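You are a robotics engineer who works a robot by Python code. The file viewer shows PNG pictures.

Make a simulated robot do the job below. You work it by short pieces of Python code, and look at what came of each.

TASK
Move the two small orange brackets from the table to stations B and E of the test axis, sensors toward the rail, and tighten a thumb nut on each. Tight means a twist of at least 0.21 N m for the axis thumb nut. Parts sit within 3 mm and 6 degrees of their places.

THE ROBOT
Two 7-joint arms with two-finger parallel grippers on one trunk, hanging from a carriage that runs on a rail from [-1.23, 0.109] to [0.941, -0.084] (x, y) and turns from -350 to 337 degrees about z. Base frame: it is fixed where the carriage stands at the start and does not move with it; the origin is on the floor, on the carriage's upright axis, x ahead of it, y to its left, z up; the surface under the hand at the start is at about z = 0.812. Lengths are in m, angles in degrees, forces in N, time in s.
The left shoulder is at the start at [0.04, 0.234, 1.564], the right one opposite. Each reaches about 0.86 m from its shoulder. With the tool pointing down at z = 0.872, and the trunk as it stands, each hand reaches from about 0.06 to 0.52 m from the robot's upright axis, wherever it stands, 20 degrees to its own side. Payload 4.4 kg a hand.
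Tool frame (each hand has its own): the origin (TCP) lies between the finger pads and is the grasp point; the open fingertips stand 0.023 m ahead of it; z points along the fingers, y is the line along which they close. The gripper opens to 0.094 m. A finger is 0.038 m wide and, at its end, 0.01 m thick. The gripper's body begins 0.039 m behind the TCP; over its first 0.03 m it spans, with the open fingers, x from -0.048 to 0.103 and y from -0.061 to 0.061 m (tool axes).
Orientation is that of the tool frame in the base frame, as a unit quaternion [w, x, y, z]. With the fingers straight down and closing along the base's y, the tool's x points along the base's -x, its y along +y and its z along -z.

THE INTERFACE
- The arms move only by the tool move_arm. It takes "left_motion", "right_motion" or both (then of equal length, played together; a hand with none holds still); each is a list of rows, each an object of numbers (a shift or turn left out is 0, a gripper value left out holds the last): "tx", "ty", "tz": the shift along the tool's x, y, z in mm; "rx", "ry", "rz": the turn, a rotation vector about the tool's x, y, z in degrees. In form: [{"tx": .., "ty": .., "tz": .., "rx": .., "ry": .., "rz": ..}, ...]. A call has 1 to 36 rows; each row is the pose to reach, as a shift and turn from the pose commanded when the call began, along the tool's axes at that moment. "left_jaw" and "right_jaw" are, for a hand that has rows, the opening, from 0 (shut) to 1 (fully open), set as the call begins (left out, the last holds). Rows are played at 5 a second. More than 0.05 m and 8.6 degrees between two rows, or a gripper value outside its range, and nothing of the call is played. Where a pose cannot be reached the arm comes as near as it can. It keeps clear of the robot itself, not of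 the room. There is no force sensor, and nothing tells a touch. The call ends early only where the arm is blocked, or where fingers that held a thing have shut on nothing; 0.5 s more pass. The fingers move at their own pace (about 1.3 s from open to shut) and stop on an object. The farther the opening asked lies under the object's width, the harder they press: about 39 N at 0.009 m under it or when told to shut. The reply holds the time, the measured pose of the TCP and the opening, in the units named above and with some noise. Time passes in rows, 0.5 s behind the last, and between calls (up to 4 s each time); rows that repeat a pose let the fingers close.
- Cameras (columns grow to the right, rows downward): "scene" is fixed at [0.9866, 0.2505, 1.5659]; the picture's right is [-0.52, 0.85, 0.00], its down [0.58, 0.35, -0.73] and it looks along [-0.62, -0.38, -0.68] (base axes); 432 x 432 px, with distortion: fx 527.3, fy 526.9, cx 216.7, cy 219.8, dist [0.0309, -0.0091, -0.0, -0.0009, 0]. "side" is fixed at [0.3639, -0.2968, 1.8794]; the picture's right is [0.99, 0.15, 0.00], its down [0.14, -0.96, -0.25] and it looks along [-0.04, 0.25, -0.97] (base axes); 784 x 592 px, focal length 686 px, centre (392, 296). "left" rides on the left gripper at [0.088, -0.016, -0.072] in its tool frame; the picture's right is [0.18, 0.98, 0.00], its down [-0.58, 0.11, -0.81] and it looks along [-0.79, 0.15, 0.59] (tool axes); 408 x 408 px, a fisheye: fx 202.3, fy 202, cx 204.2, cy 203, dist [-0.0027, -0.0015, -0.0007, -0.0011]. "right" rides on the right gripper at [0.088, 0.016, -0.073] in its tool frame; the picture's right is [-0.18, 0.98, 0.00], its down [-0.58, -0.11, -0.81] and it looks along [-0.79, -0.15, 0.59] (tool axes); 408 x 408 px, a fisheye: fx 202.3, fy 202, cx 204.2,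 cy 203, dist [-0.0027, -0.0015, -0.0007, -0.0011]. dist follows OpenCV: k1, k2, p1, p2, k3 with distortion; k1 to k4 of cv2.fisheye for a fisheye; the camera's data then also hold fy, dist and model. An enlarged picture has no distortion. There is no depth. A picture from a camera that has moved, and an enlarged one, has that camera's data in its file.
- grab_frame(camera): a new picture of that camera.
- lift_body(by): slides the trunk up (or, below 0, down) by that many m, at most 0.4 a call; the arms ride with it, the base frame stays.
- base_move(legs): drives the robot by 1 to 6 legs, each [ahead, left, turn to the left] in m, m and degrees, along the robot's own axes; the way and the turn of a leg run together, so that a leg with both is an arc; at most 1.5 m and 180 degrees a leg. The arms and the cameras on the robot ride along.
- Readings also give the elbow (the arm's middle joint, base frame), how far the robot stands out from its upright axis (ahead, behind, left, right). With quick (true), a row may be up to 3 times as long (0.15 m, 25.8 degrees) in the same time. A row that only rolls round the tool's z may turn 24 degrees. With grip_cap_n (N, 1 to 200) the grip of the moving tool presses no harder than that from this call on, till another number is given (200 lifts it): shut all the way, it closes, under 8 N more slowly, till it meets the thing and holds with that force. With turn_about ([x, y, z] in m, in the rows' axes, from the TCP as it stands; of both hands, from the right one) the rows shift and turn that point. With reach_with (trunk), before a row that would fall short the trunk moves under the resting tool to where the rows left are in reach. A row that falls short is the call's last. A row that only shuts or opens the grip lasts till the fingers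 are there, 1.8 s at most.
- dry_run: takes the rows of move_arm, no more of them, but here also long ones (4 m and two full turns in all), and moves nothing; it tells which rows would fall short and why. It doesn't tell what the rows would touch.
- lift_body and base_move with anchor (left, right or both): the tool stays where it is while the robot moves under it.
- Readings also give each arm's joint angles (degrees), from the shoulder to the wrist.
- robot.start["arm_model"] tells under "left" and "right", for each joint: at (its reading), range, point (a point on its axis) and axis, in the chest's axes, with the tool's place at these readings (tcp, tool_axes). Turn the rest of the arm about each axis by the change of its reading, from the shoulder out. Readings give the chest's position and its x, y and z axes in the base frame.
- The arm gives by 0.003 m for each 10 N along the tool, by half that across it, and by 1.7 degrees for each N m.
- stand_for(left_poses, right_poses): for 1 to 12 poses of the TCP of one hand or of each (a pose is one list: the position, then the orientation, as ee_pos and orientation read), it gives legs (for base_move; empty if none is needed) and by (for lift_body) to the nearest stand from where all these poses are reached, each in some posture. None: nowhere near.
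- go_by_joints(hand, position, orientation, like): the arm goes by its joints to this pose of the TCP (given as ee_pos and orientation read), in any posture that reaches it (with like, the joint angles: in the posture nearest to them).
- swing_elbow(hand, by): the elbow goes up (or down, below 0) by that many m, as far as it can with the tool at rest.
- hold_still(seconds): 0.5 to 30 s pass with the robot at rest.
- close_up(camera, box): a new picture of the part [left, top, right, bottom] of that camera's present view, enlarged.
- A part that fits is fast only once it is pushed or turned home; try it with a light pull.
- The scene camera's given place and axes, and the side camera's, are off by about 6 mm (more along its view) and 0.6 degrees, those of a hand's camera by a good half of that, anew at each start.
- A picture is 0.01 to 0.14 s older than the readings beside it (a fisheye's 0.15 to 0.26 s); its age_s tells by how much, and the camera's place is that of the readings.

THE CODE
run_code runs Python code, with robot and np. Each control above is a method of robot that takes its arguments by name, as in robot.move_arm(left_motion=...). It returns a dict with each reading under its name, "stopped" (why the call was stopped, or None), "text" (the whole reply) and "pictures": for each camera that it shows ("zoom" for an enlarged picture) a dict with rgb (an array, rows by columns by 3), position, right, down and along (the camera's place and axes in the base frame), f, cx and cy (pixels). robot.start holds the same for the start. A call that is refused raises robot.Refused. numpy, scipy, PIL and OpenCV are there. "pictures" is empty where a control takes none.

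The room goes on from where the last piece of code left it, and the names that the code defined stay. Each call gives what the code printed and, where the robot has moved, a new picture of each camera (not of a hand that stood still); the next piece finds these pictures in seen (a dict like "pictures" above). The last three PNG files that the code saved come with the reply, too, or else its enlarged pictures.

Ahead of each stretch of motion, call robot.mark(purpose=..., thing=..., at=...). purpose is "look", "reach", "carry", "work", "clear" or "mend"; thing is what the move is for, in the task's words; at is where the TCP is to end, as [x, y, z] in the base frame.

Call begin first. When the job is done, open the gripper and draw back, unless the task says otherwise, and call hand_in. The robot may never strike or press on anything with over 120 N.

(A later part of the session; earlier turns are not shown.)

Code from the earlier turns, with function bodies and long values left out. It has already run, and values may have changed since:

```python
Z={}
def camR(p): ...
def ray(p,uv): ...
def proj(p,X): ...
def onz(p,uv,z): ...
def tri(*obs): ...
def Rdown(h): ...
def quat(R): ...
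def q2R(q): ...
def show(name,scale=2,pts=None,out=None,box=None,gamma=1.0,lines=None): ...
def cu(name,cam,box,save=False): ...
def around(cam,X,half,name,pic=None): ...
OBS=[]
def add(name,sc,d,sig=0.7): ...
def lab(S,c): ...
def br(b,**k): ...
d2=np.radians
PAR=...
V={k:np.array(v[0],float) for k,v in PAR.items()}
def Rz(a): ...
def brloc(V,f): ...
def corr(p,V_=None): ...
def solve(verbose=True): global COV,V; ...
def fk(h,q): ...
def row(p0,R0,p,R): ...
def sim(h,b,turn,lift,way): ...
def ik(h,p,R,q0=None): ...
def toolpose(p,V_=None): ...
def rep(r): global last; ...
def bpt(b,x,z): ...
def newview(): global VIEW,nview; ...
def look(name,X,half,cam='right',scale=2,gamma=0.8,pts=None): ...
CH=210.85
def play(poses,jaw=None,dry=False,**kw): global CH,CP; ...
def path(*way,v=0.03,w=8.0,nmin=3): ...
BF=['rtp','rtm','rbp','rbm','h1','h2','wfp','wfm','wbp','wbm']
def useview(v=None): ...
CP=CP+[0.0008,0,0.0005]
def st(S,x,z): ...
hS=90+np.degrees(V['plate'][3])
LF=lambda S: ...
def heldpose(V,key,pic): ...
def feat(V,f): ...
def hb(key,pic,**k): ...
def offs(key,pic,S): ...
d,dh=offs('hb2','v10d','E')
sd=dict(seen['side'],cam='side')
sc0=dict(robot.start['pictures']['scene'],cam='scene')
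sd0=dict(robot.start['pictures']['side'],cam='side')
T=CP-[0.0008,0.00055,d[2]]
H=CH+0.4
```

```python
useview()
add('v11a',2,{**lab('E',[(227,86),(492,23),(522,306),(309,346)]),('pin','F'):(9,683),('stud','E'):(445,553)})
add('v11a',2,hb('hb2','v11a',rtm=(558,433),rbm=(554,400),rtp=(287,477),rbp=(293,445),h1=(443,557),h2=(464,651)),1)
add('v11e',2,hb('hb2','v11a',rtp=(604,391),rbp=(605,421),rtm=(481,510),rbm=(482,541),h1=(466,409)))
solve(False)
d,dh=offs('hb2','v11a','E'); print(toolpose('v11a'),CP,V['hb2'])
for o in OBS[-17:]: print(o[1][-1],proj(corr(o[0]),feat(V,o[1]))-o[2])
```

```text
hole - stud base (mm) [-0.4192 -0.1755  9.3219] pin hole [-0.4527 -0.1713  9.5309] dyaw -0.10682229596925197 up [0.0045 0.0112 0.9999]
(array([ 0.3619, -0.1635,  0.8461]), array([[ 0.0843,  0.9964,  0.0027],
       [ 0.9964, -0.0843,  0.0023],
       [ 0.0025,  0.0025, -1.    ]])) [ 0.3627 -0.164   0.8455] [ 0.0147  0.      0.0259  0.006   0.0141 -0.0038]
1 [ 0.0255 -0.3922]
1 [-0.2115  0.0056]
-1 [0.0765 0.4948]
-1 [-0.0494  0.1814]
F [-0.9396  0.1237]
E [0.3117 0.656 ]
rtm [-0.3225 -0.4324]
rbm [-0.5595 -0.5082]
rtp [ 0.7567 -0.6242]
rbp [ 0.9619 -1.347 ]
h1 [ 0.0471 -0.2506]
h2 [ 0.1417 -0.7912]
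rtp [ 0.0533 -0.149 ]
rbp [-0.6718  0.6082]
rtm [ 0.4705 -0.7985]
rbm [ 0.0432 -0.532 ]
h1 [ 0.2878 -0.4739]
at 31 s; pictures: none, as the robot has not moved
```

```python
T=T+[0.0005,0.0002,0]; seatE=T.copy()
r=play([[*T[:2],T[2]+z,H] for z in (0.006,0.0035,0.001,-0.001)])
look('v12a',st('E',0.008,0.012),75); look('v12e',st('E',0.0,0.012),36,cam='scene',pts=[st('E',0,0)+Rz(d2(hS))@brloc(V,f) for f in BF[:5]])
```

```text
cmd [ 0.3632 -0.1638  0.8365] 85.33
t 31.8 stop None pos [0.3631, -0.1628, 0.8379] head 85.22 z [ 0.0029  0.0027 -1.    ] w 0.0336 q [-27.0, 17.9, 1.0, 112.1, 16.4, -84.2, 131.5] chest [0.0003, -0.0001, 1.3931]
["right joints allow a turn about the tool's z of: [70.0, -360.0]"]
at 32 s; pictures: scene, right, side, v12a_x.png, v12e_x.png
```

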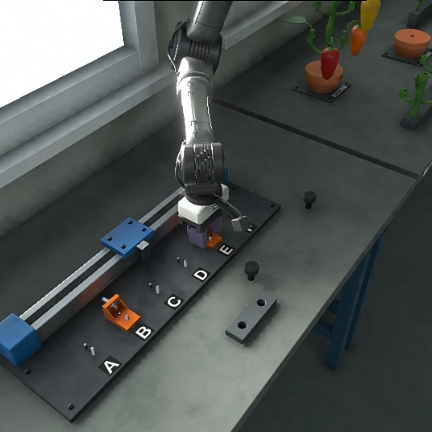

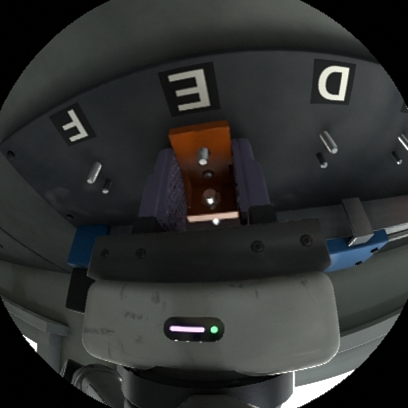

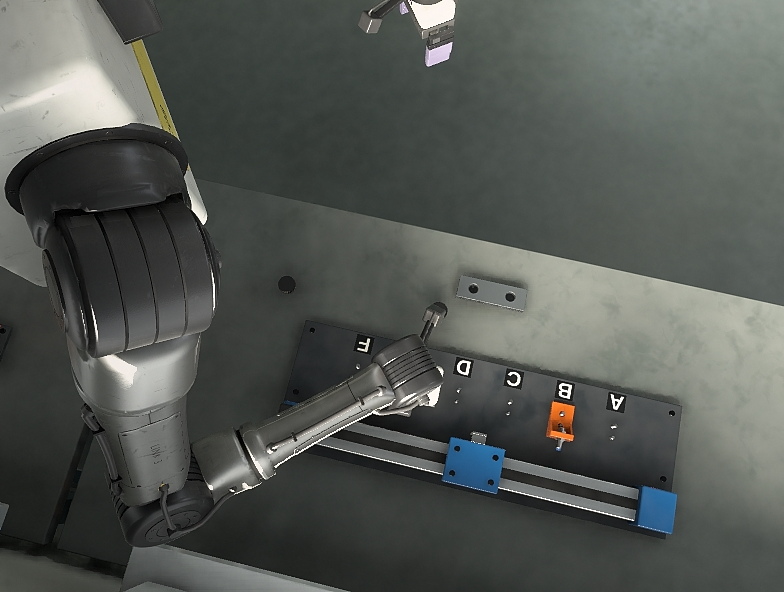

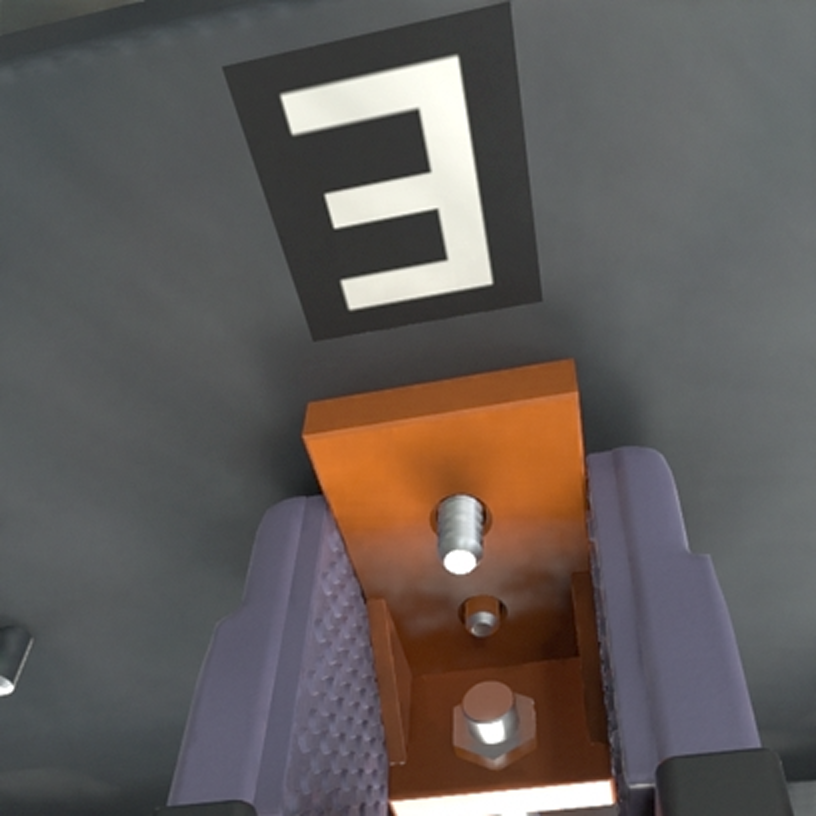

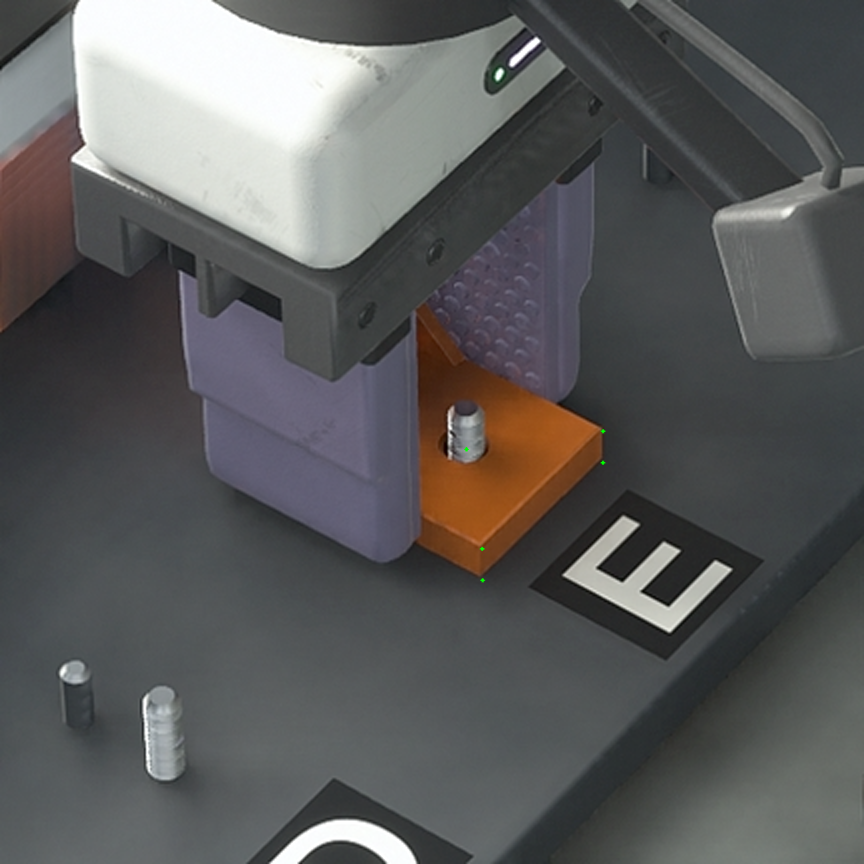

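```python
n1=feat(V,('nut','n1')); gn=n1+[0,0,0.014]
pp=path([*CP[:2],0.915,CH],[*CP[:2],0.895,CH],[*CP[:2],0.89,CH],[*gn[:2],0.89,190],[*gn[:2],0.88,215],[*gn[:2],0.862,215],v=0.026,w=8.4)
print(np.array(pp)); sB=st('B',0,0.07)
t=play(pp+[[*gn,215]],dry=True); print(t)
if 'every row' in t:
    robot.mark(purpose='clear',thing='second orange bracket at station E',at=[*map(float,CP[:2]),0.885])
    r=play([[*CP,CH]],jaw=0.52)
    robot.mark(purpose='reach',thing='first thumb nut',at=gn.tolist())
    r=play(pp); print(r['right_elbow'])
    look('v13a',n1-[0,0,0.012],42,gamma=0.6,pts=[n1]); look('v13e',n1+[0,0,0.005],36,cam='scene',pts=[n1]); look('v13f',st('E',0.0,0.012),36,cam='scene',pts=[st('E',0,0)+Rz(d2(hS))@brloc(V,f) for f in BF])
```

```text
[[  0.3632  -0.1638   0.8469  85.3309]
 [  0.3632  -0.1637   0.8675  85.406 ]
 [  0.3643  -0.1594   0.8905  89.0924]
 [  0.3669  -0.15     0.8934  97.4203]
 [  0.3693  -0.1407   0.8932 105.7482]
 [  0.3717  -0.1317   0.8924 114.0761]
 [  0.3741  -0.1227   0.8915 122.404 ]
 [  0.3764  -0.1139   0.8905 130.7319]
 [  0.3787  -0.1052   0.8894 139.0598]
 [  0.381   -0.0967   0.8883 147.3877]
 [  0.3832  -0.0884   0.8871 155.7156]
 [  0.3854  -0.0803   0.8859 164.0435]
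 [  0.3875  -0.0724   0.8844 172.3714]
 [  0.3895  -0.0647   0.8828 180.6993]
 [  0.3915  -0.0574   0.8809 189.0272]
 [  0.3933  -0.0505   0.8784 197.3551]
 [  0.395   -0.0443   0.8748 205.683 ]
 [  0.396   -0.0402   0.8697 212.3453]
 [  0.3963  -0.0393   0.862  215.    ]]
every row is in reach
cmd [ 0.3632 -0.1638  0.8365] 85.33
t 32.6 stop None pos [0.3612, -0.1642, 0.8349] head 85.22 z [ 0.0015  0.0014 -1.    ] w 0.0486 q [-27.0, 17.8, 0.9, 111.8, 16.3, -83.9, 131.4] chest [0.0002, -0.0004, 1.3929]
["right joints allow a turn about the tool's z of: [70.0, -360.0]"]
cmd [ 0.3963 -0.0393  0.862 ] 215.0
t 36.8 stop None pos [0.3959, -0.0399, 0.8618] head -144.98 z [ 0.0063 -0.0001 -1.    ] w 0.0486 q [3.9, 38.8, -43.9, 107.9, 29.8, -82.8, 41.4] chest [-0.0008, 0.0003, 1.3936]
["right joints allow a turn about the tool's z of: [190.0, -270.0]"]
[0.3059, -0.3427, 1.0909]
at 37 s; pictures: scene, right, side, v13a_x.png, v13e_x.png, v13f_x.png
```

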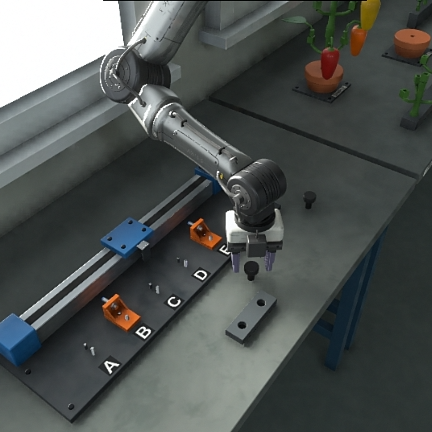

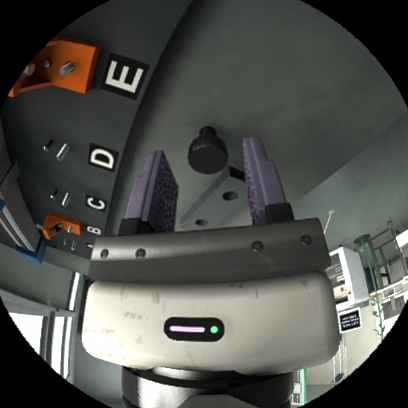

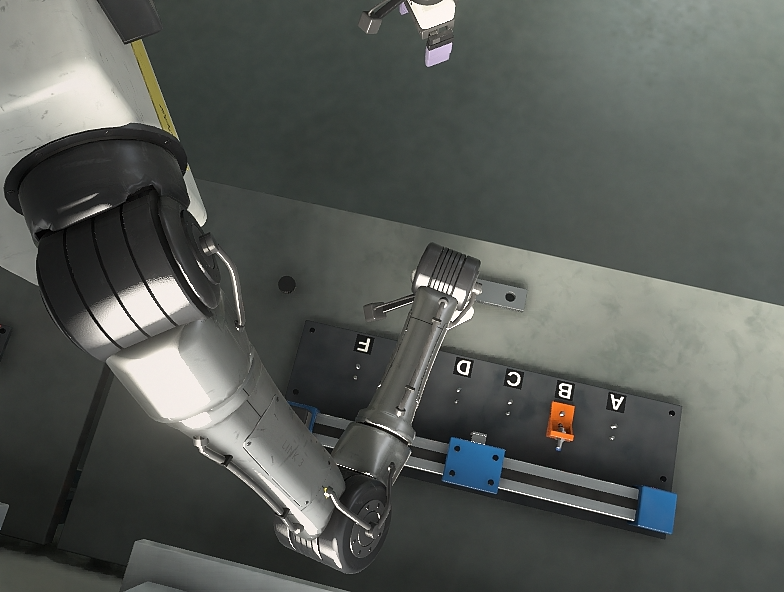

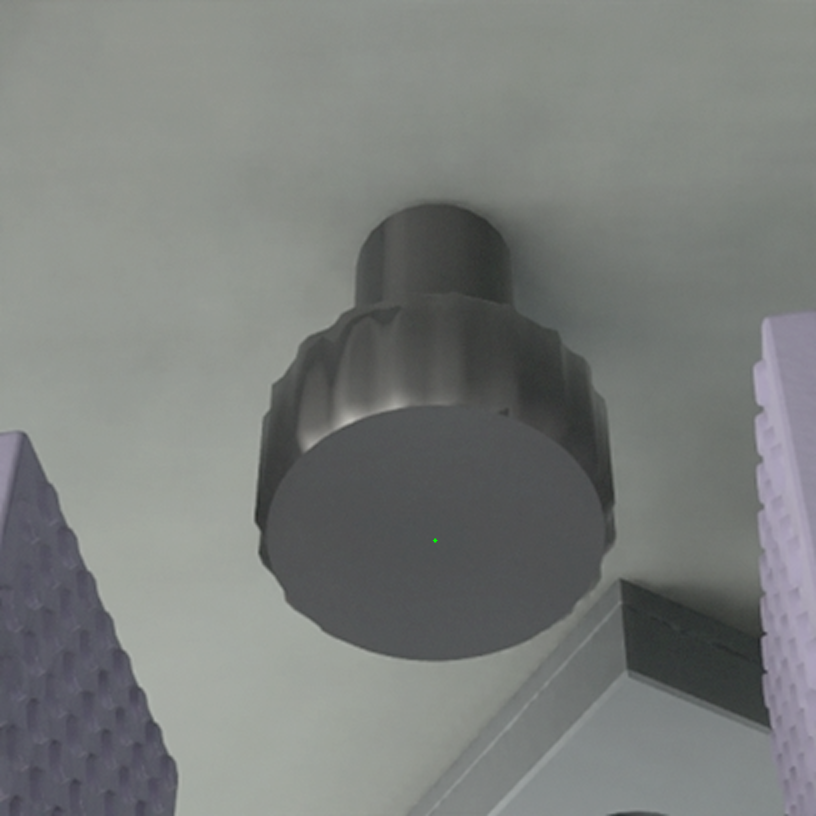

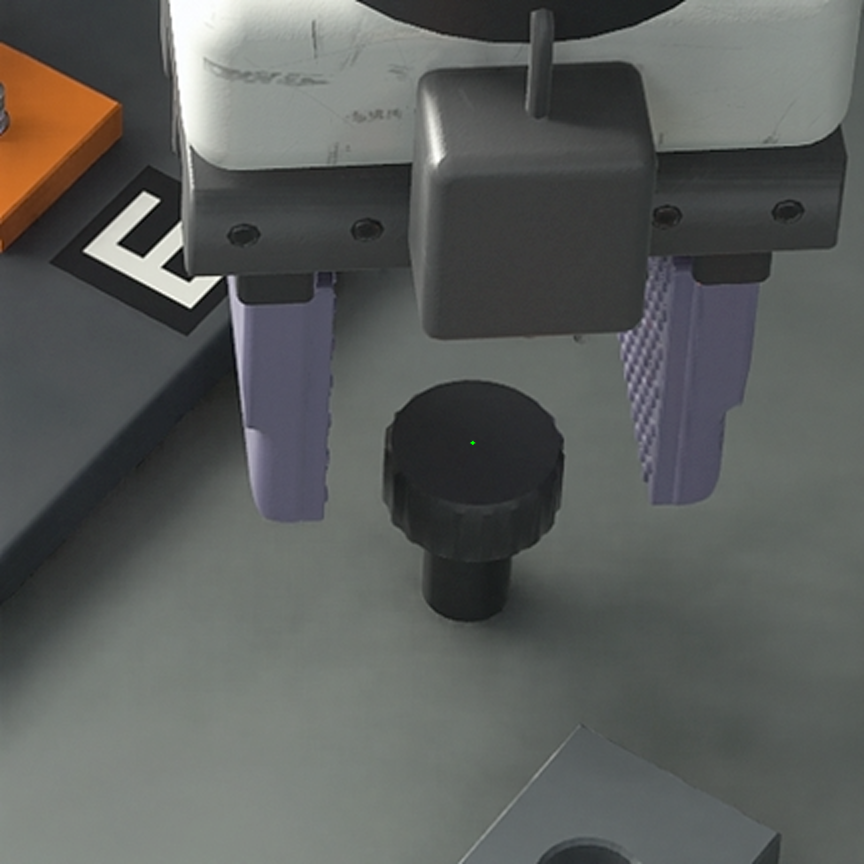

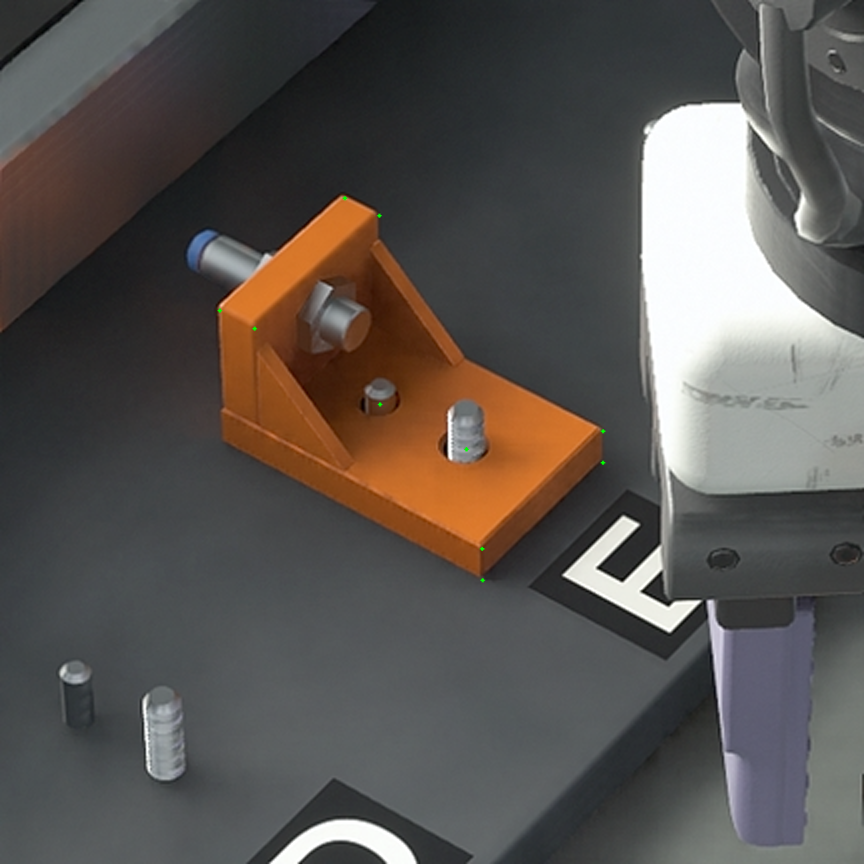

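```python
look('v13b',st('E',0.037,0),32); look('v13c',st('D',0.02,0),42)
```

```text
at 37 s; pictures: v13b_x.png, v13c_x.png
```

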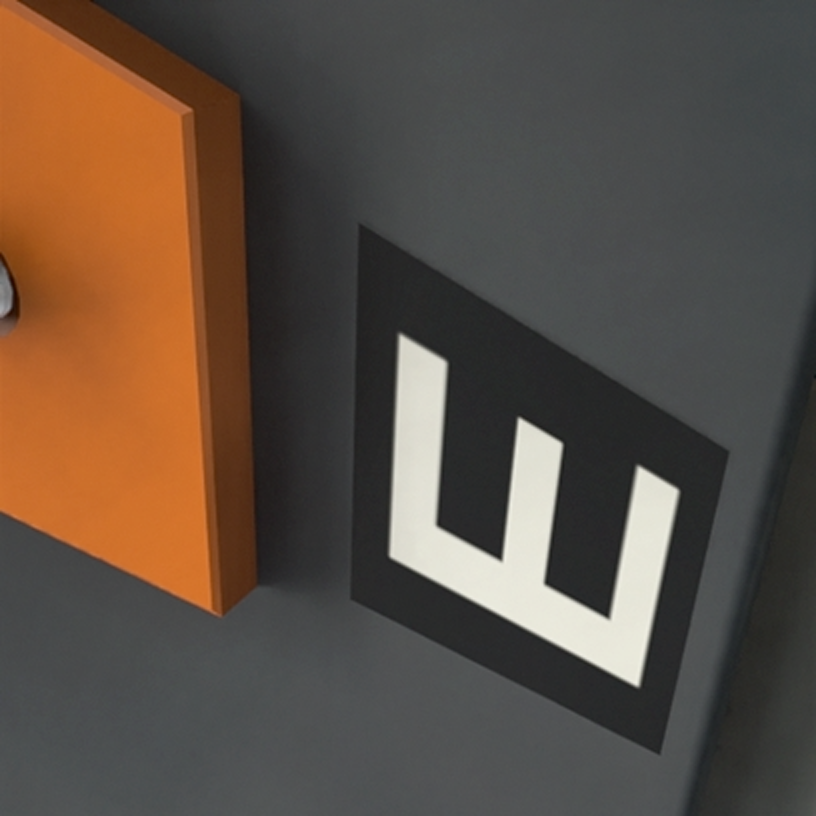

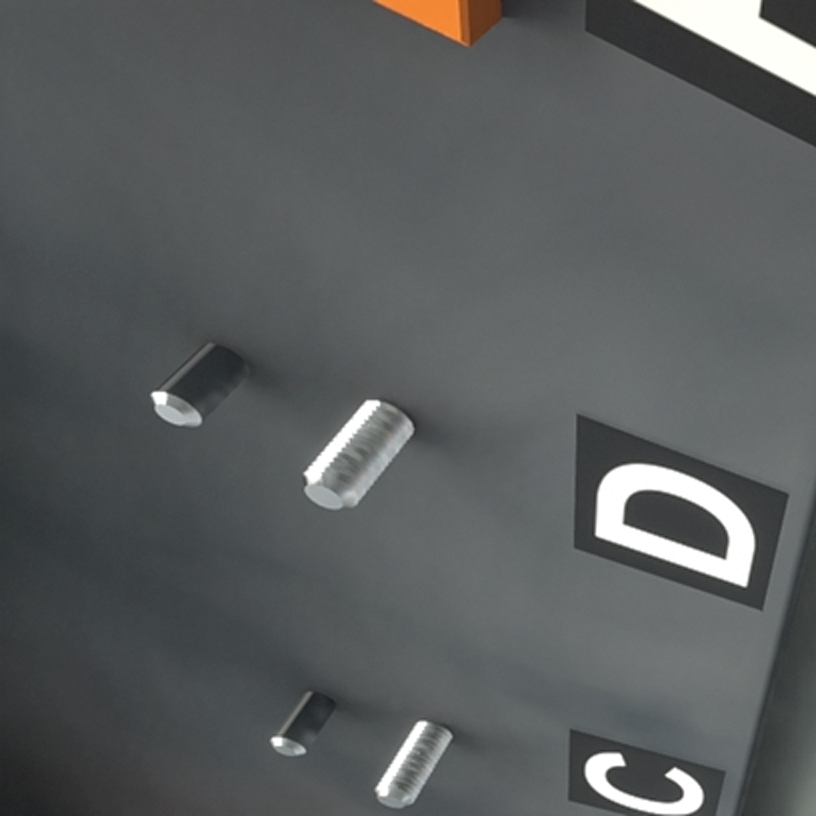

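```python
useview()
_feat3=feat
def nutpose(V,key,pic):
    if pic is None: return np.array([*V[key][:2],V['ztab'][0] if len(V[key])==2 else V[key][2]]),np.array([0,0,1.])
    tp,Rt=toolpose(pic,V); a=np.array([V[key][3],V[key][4],-1.]); a/=np.linalg.norm(a)
    return tp+Rt@(V[key][:3]-a*0.03),Rt@a   # V[key][:3]: point on the axis 30 mm above the foot
def feat(V,f):
    if f[0]=='circ':
        _,key,pic,lev,name,uv=f; o,a=nutpose(V,key,pic)
        c=o+a*(V['nh'][0] if lev=='top' else 0); rad=V['nr'][0 if lev=='top' else 1]
        ro,rd=ray(corr(name,V),uv); X=ro+rd*((c-ro)@a)/(rd@a); return c+(X-c)/np.linalg.norm(X-c)*rad
    return _feat3(V,f)
def addc(name,key,pic,lev,pts,sig=0.8,sc=2):
    for uv in pts: OBS.append((name,('circ',key,pic,lev,name,(uv[0]/sc,uv[1]/sc)),np.array(uv,float)/sc,sig))
PAR['nr']=([0.0125,0.006],[.002,.002])
add('v13b',2,lab('E',[(729,451),(660,755),(351,599),(359,222)]),1)
add('v13c',2,{**lab('D',[(790,494),(763,610),(574,548),(577,413)]),('stud','D'):(324,497),('pin','D'):(171,415),('pin','C'):(285,749)})
addc('v13a','n1',None,'top',[(440,405),(267,535),(606,535),(436,660),(310,449),(560,446),(330,633),(545,631)])
addc('v13a','n1',None,'bot',[(435,203),(385,219),(485,222),(365,243),(503,243)])
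addc('v13e','n1',None,'top',[(475,380),(475,505),(392,443),(558,443)])
addc('v13e','n1',None,'bot',[(466,622),(437,613),(495,613)])
import time; t0=time.time(); solve(); print(time.time()-t0)
tp,Rt=toolpose('v13a'); n1=feat(V,('nut','n1')); print(tp,Rt,CP,Rt.T@(n1-tp)*1000)
```

```text
c2:0.86 c3:1.35 c4:0.61 c5:1.15 cb1:0.59 cb2:0.94 cf:0.53 lB:0.83 lD:0.82 lb1:0.72 lb2:1.21 rB:0.44 rb1:0.96 rf1:1.17 rf2:0.41 s2:0.62 s3:0.63 s4:0.50 sb:0.96 v10a:0.49 v10b:0.64 v10c:0.75 v10d:1.36 v10e:2.27 v11a:0.61 v11e:0.70 v13a:0.34 v13b:0.24 v13c:0.46 v13e:0.36 v1a:0.55 v1b:0.49 v1c:0.61 v2a:1.19 v2b:0.47 v2c:0.90 v2d:0.90 v3a:0.39 v5a:0.58 v5b:0.46 v5c:0.53 v5d:1.11 v5e:0.70 v7a:0.39 v8a:0.36 
plate [ 602.84 -169.13  810.87  -86.18] +- [0.36 0.39 0.54 1.44]
ztab [799.11] +- [0.57]
pl [79.95 18.09 16.57 11.43 13.92 37.03] +- [0.11 0.07 0.11 0.12 0.02 0.08]
bd [16.89 15.87 37.82  7.46 31.23  7.3 ] +- [0.03 0.06 0.09 0.09 0.12 0.06]
b1 [597.8  -25.58 752.21] +- [0.37 0.39 1.87]
b2 [ 511.83   66.61 1352.78] +- [0.41 0.43 1.96]
n1 [396.49 -39.07] +- [0.39 0.41]
n2 [153.04 -30.56] +- [0.7  0.69]
nh [34.57] +- [0.21]
scene [ 0.18  5.3  -2.17  4.38 -6.08  0.5 ] +- [1.29 0.99 1.33 0.91 1.4  1.2 ]
side [ 4.74  1.01  3.74  3.51 -7.42  3.62] +- [1.68 1.87 1.53 1.68 1.53 1.42]
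left [ 1.87  2.42  3.44  1.49 -2.7   3.64] +- [0.94 0.91 1.   2.05 2.26 2.23]
right [-1.79  0.3  -3.82 -4.76 -1.97 -6.22] +- [0.2  0.39 0.46 1.46 1.45 1.15]
left0 [ 0.09  0.11  0.05  0.24 -0.42  0.56] +- [0.49 0.49 0.5  1.64 1.66 1.67]
right0 [-0.27 -0.15 -0.25  1.01  1.73  0.05] +- [0.65 0.64 0.51 1.67 1.35 1.51]
fin [ 18.69  47.79  22.92 -28.74] +- [0.19 0.19 0.37 0.46]
right1 [-0.76 -1.53 -0.56  0.98  1.07 -0.68] +- [0.52 0.51 0.52 1.99 1.39 1.57]
right2 [-0.31 -0.82 -0.08  3.72 -1.94 -2.21] +- [0.42 0.45 0.38 2.02 1.36 1.24]
b1n [672.09 -17.57 780.72] +- [0.41 0.44 2.24]
right3 [ 0.29  1.85 -1.27 -1.85  0.03  1.65] +- [0.5  0.54 0.48 2.59 2.32 2.09]
right6 [-0.41 -1.01 -0.52 -0.49 -0.2  -2.67] +- [0.39 0.39 0.38 2.01 1.22 1.22]
hb1 [16.18  0.07 25.27  0.17  5.41 -0.54] +- [0.35 0.13 0.54 4.04 6.8  3.12]
right9 [-0.19 -0.    0.08 -0.13 -0.01 -0.54] +- [0.43 0.43 0.43 2.44 2.33 2.16]
right10 [-0.36 -1.33  0.19  1.18  0.39 -1.15] +- [0.49 0.52 0.47 2.5  2.34 2.09]
right13 [ 0.8   1.02  0.58 -3.18  1.23 -2.34] +- [0.42 0.42 0.41 2.18 1.26 1.19]
hb2 [14.83  0.04 25.87  6.01 14.87 -4.25] +- [0.32 0.13 0.51 4.15 5.9  3.06]
right14 [ 0.7   0.43 -0.58 -0.94 -2.5  -0.43] +- [0.46 0.44 0.43 2.38 2.19 1.9 ]
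right17 [ 0.3   0.25 -0.97 -1.12 -3.19  5.57] +- [0.46 0.48 0.51 2.02 1.53 1.74]
nr [12.98  6.77] +- [0.06 0.11]
7.176316261291504
[ 0.3958 -0.0397  0.8611] [[-0.8231 -0.5679  0.0057]
 [-0.5679  0.8231 -0.    ]
 [-0.0047 -0.0033 -1.    ]] [ 0.3963 -0.0393  0.862 ] [-0.7695  0.2543 27.4541]
at 37 s; pictures: none, as the robot has not moved
```

```python
G=CP+(n1+[0,0,0.014]-tp)
robot.mark(purpose='reach',thing='first thumb nut',at=G.tolist())
r=play([[*G[:2],G[2]+z,CH] for z in (0.009,0.003,0)])
r=play([[*G,CH]],jaw=0.0,grip_cap_n=25)
look('v14a',n1-[0,0,0.012],45,gamma=0.6,pts=[n1])
sB=st('B',0,0.0166+0.0346+0.014+0.005)
for hh in (330,350,365):
    pp=path([*CP[:2],0.91,CH],[*CP[:2],0.90,CH+10],[*sB[:2],0.905,hh-10],[*sB[:2],0.90,hh],[*sB,hh],v=0.026,w=8.4)
    print(hh,len(pp),play(pp+[[*sB[:2],sB[2]-0.01,hh-k*40] for k in range(9)],dry=True))
```

```text
cmd [ 0.3969 -0.0386  0.8485] 215.0
t 37.7 stop None pos [0.3961, -0.0392, 0.848] head -145.09 z [ 0.0063 -0.0001 -1.    ] w 0.0486 q [3.8, 38.0, -44.2, 105.6, 29.2, -81.0, 40.8] chest [-0.0008, 0.0003, 1.3936]
["right joints allow a turn about the tool's z of: [190.0, -270.0]"]
cmd [ 0.3969 -0.0386  0.8485] 215.0
t 39.3 stop None pos [0.396, -0.0392, 0.848] head -145.09 z [ 0.0063 -0.0001 -1.    ] w 0.0262 q [3.8, 38.0, -44.2, 105.6, 29.2, -81.0, 40.8] chest [-0.0008, 0.0003, 1.3936]
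["right joints allow a turn about the tool's z of: [190.0, -270.0]"]
330 17 every row is in reach
350 19 every row is in reach
365 21 every row is in reach
at 39 s; pictures: scene, right, side, v14a_x.png
```

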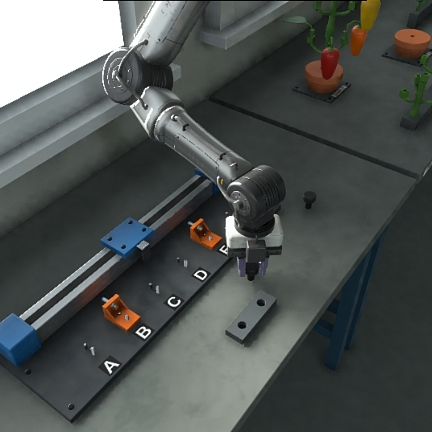

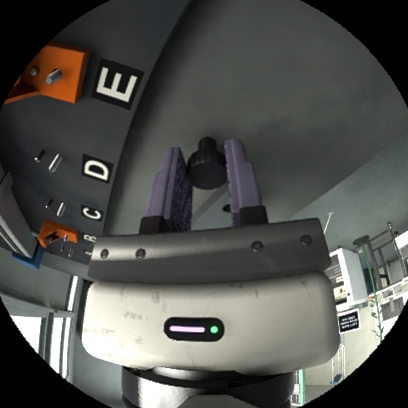

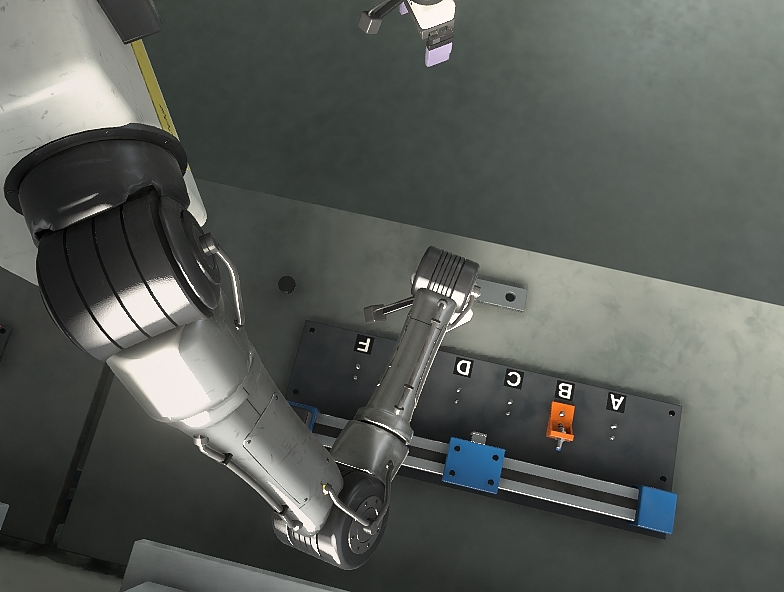

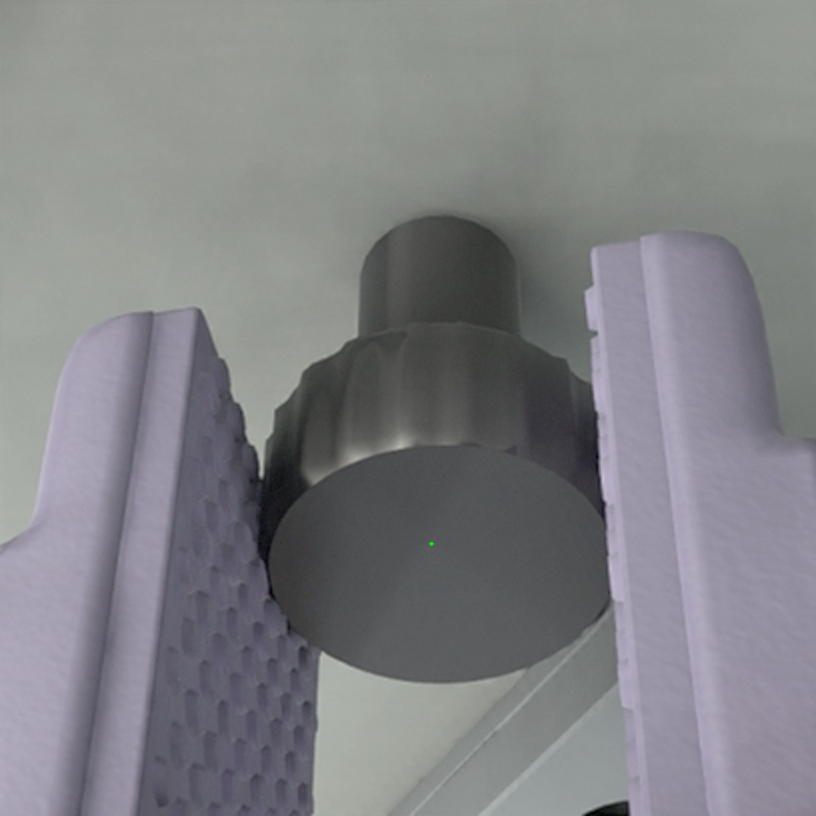

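```python
hh=355; sB=sB+[0.0003,0.0003,0.0005]
pp=path([*CP[:2],0.91,CH],[*CP[:2],0.90,CH+10],[*sB[:2],0.905,hh-10],[*sB[:2],0.90,hh],[*sB,hh],v=0.026,w=8.4)
robot.mark(purpose='carry',thing='first thumb nut to the stud at station B',at=(sB-[0,0,0.007]).tolist())
r=play(pp); print(r['right_elbow'])
look('v15a',st('B',0,0.03),50,gamma=0.6); look('v15e',st('B',0,0.02),36,cam='scene'); look('v15b',st('A',0.02,0),50)
```

```text
cmd [ 0.6031 -0.1688  0.8816] 355.0
t 43.7 stop None pos [0.6037, -0.1687, 0.8823] head -5.04 z [ 0.002  -0.0001 -1.    ] w 0.0262 q [29.9, 58.3, -62.1, 82.4, 63.1, -61.6, -120.8] chest [-0.0008, 0.0003, 1.3936]
["right joints allow a turn about the tool's z of: [360.0, -50.0]"]
[0.4147, -0.3825, 1.2104]
at 44 s; pictures: scene, right, side, v15a_x.png, v15e_x.png, v15b_x.png
```

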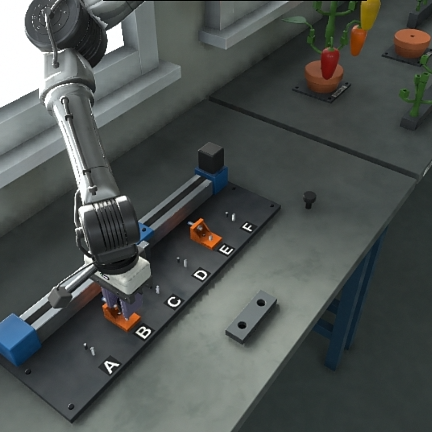

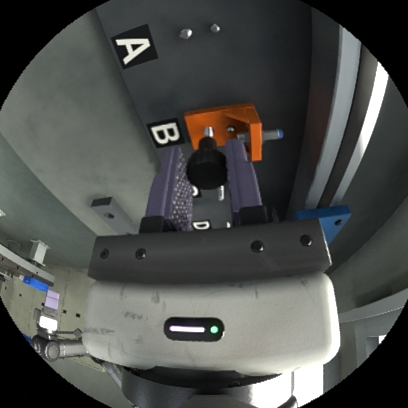

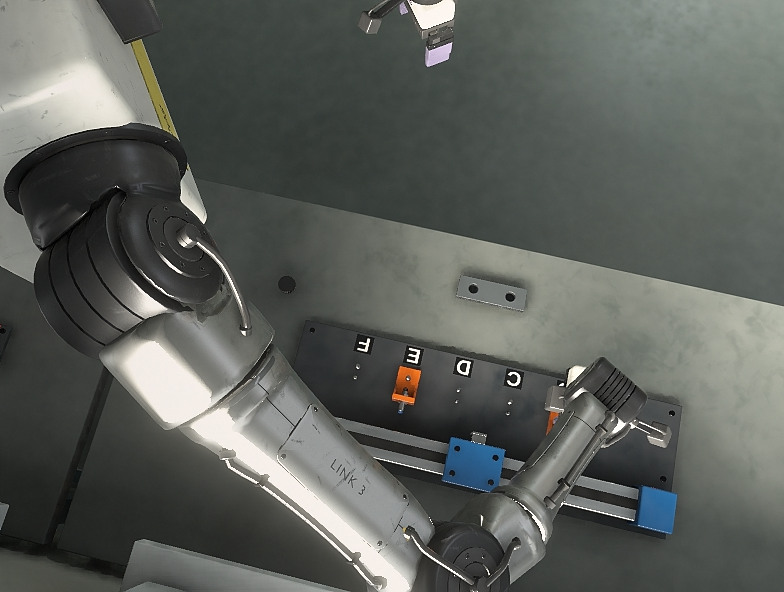

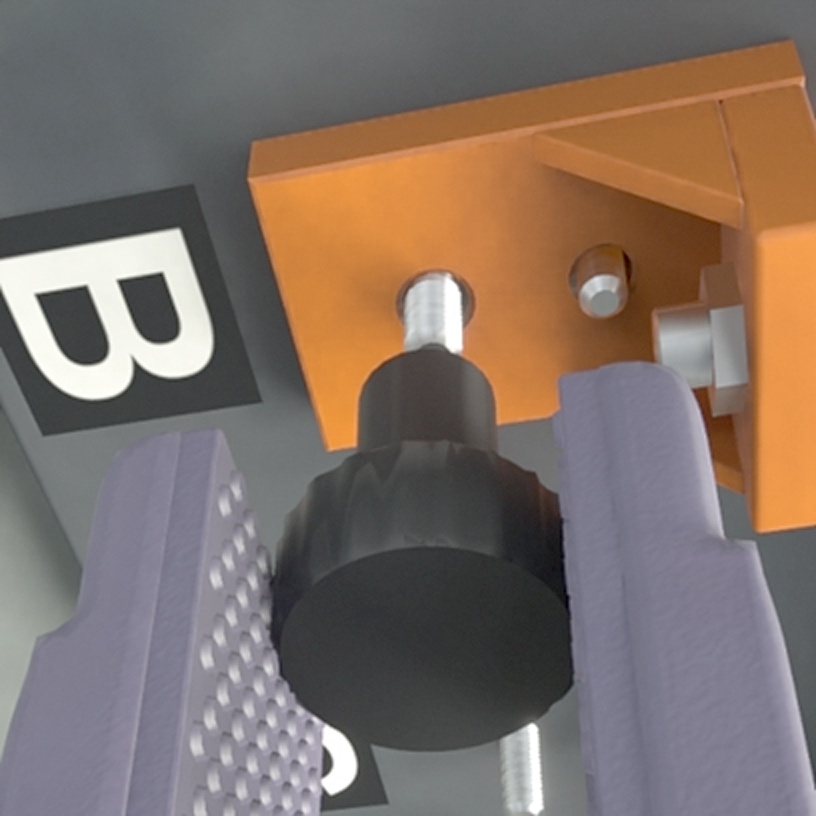

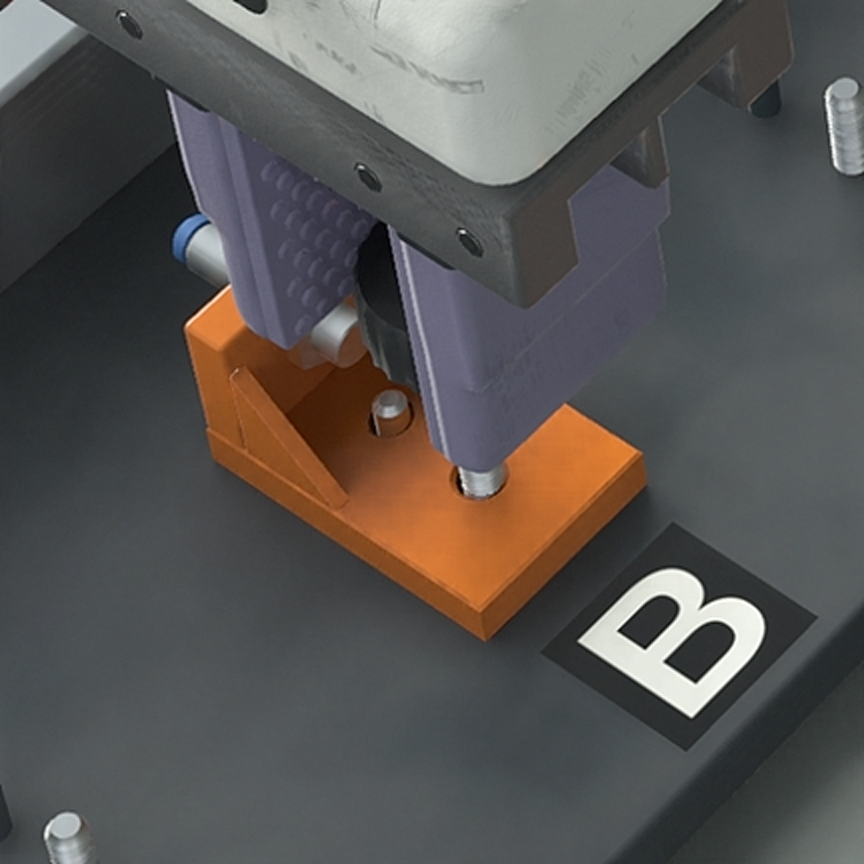

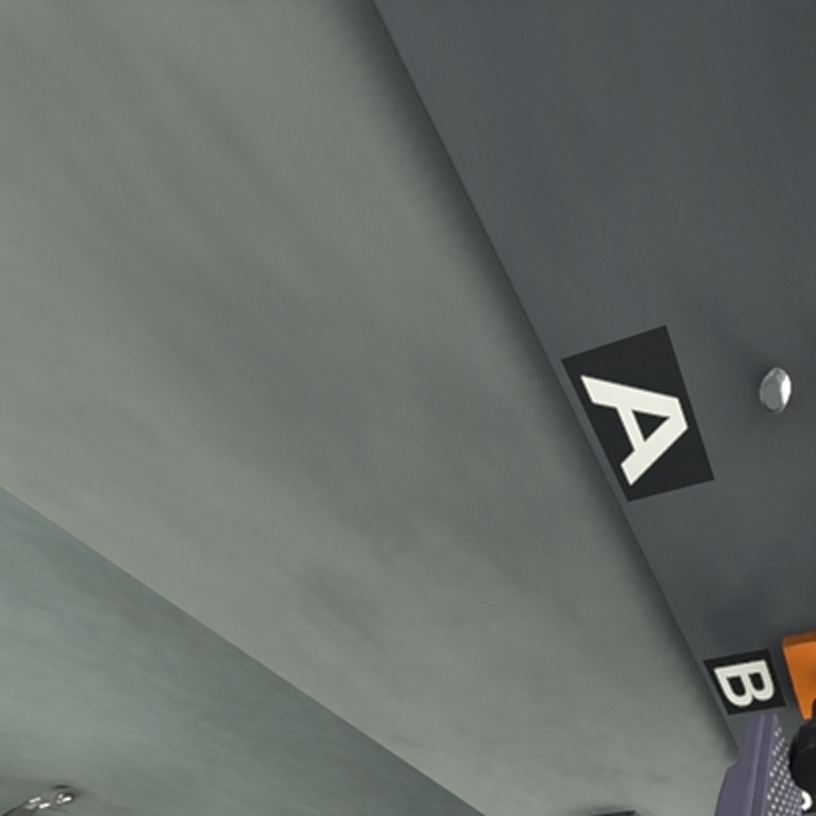

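```python
useview()
PAR['hn1']=([0,0,0.0186,0,0],[.002,.0003,.002,d2(1),d2(.5)])
add('v15a',2,{**lab('B',[(44,436),None,(193,184),(262,402)]),**lab('C',[(None),None,None,(389,804)]),('pin','B'):(603,303)})
add('v15b',2,{**lab('A',[(629,502),(561,359),(666,324),(714,480)]),**lab('B',[(729,715),(703,660),(767,649),(785,707)]),('stud','A'):(772,392)})
addc('v15a','hn1','v15a','top',[(430,547),(281,648),(430,751),(340,570),(520,565),(345,731),(530,722)])
addc('v15a','hn1','v15a','bot',[(428,348),(385,361),(470,363),(366,382),(489,383)])
Z['v14a']['view']='none'
addc('v14a','hn1','v14a','top',[(440,446),(270,562),(440,683),(330,475),(550,472),(335,658),(545,659)])
addc('v14a','hn1','v14a','bot',[(440,215),(390,230),(490,231),(368,255),(511,255)])
solve(False)
def noffs(key,pic,S):
    o,a=nutpose(V,key,pic); s=feat(V,('stud',S)); tp,Rt=toolpose(pic)
    print('nut in tool',V[key]*1000,'foot - stud top',(o-s)*1000,'axis',a,'tcp',tp,'tcp-stud',(tp-s)*1000,'toolz',Rt[:,2],'cmd',CP); return o-s
d=noffs('hn1','v15a','B')
for o in OBS[-38:]: print(o[0],o[1][:2],(proj(corr(o[0]),feat(V,o[1]))-o[2]).round(1),end='; ')
```

```text
nut in tool [-1.1976 -0.032  17.6673 -9.8956  1.7876] foot - stud top [-0.9775  1.0075  6.0673] axis [-0.0117 -0.0007  0.9999] tcp [ 0.6027 -0.1683  0.8811] tcp-stud [-0.1658  0.854  53.7345] toolz [ 0.0016 -0.0002 -1.    ] cmd [ 0.6031 -0.1688  0.8816]
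v15a ('lab', 'B') [-0.6  0.1]; v15a ('lab', 'B') [0.1 0.1]; v15a ('lab', 'B') [0.  0.2]; v15a ('lab', 'C') [-0.1 -0.1]; v15a ('pin', 'B') [ 1.2 -0.4]; v15b ('lab', 'A') [-0.9 -0.4]; v15b ('lab', 'A') [-0.4  0. ]; v15b ('lab', 'A') [-0.3  0.3]; v15b ('lab', 'A') [ 0.1 -0.4]; v15b ('lab', 'B') [-0.5 -0.2]; v15b ('lab', 'B') [-0.4 -0. ]; v15b ('lab', 'B') [ 0.3 -0.4]; v15b ('lab', 'B') [ 0.4 -0.6]; v15b ('stud', 'A') [0.2 2. ]; v15a ('circ', 'hn1') [-0.   0.2]; v15a ('circ', 'hn1') [0.2 0. ]; v15a ('circ', 'hn1') [0.  0.2]; v15a ('circ', 'hn1') [-0.3 -0.3]; v15a ('circ', 'hn1') [-0.9  0.9]; v15a ('circ', 'hn1') [-1.1  1. ]; v15a ('circ', 'hn1') [0.7 0.4]; v15a ('circ', 'hn1') [-0.   0.4]; v15a ('circ', 'hn1') [0.1 0.1]; v15a ('circ', 'hn1') [ 0.4 -0.4]; v15a ('circ', 'hn1') [-0.1 -0. ]; v15a ('circ', 'hn1') [-0.2  0.1]; v14a ('circ', 'hn1') [-0.  -0.3]; v14a ('circ', 'hn1') [0.2 0. ]; v14a ('circ', 'hn1') [ 0.  -0.6]; v14a ('circ', 'hn1') [0. 0.]; v14a ('circ', 'hn1') [ 0.6 -0.5]; v14a ('circ', 'hn1') [ 0.4 -0.3]; v14a ('circ', 'hn1') [-0.5 -0.4]; v14a ('circ', 'hn1') [-0.   0.1]; v14a ('circ', 'hn1') [0. 0.]; v14a ('circ', 'hn1') [ 0.1 -0.1]; v14a ('circ', 'hn1') [-0.1 -0. ]; v14a ('circ', 'hn1') [-0.1  0. ];
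at 44 s; pictures: none, as the robot has not moved
```

```python
T=CP+[0.0009,-0.0009,-d[2]]   # commanded pose with the foot level with the stud's top
r=play([[*T[:2],T[2]+z,CH] for z in (0.004,0.002,0.0,-0.002,-0.004)])
look('v16a',st('B',0,0.025),50,gamma=0.6); look('v16b',st('A',0.02,0)+[-0.01,0,0],42); look('v16e',st('B',0,0.02),36,cam='scene')
```

```text
cmd [ 0.604  -0.1697  0.8715] 355.0
t 45.4 stop None pos [0.6036, -0.17, 0.8729] head -5.16 z [ 0.002  -0.0001 -1.    ] w 0.0262 q [29.6, 57.3, -62.2, 80.6, 63.0, -60.7, -121.5] chest [-0.0008, 0.0004, 1.3936]
["right joints allow a turn about the tool's z of: [360.0, -50.0]"]
at 45 s; pictures: scene, right, side, v16a_x.png, v16b_x.png, v16e_x.png
```

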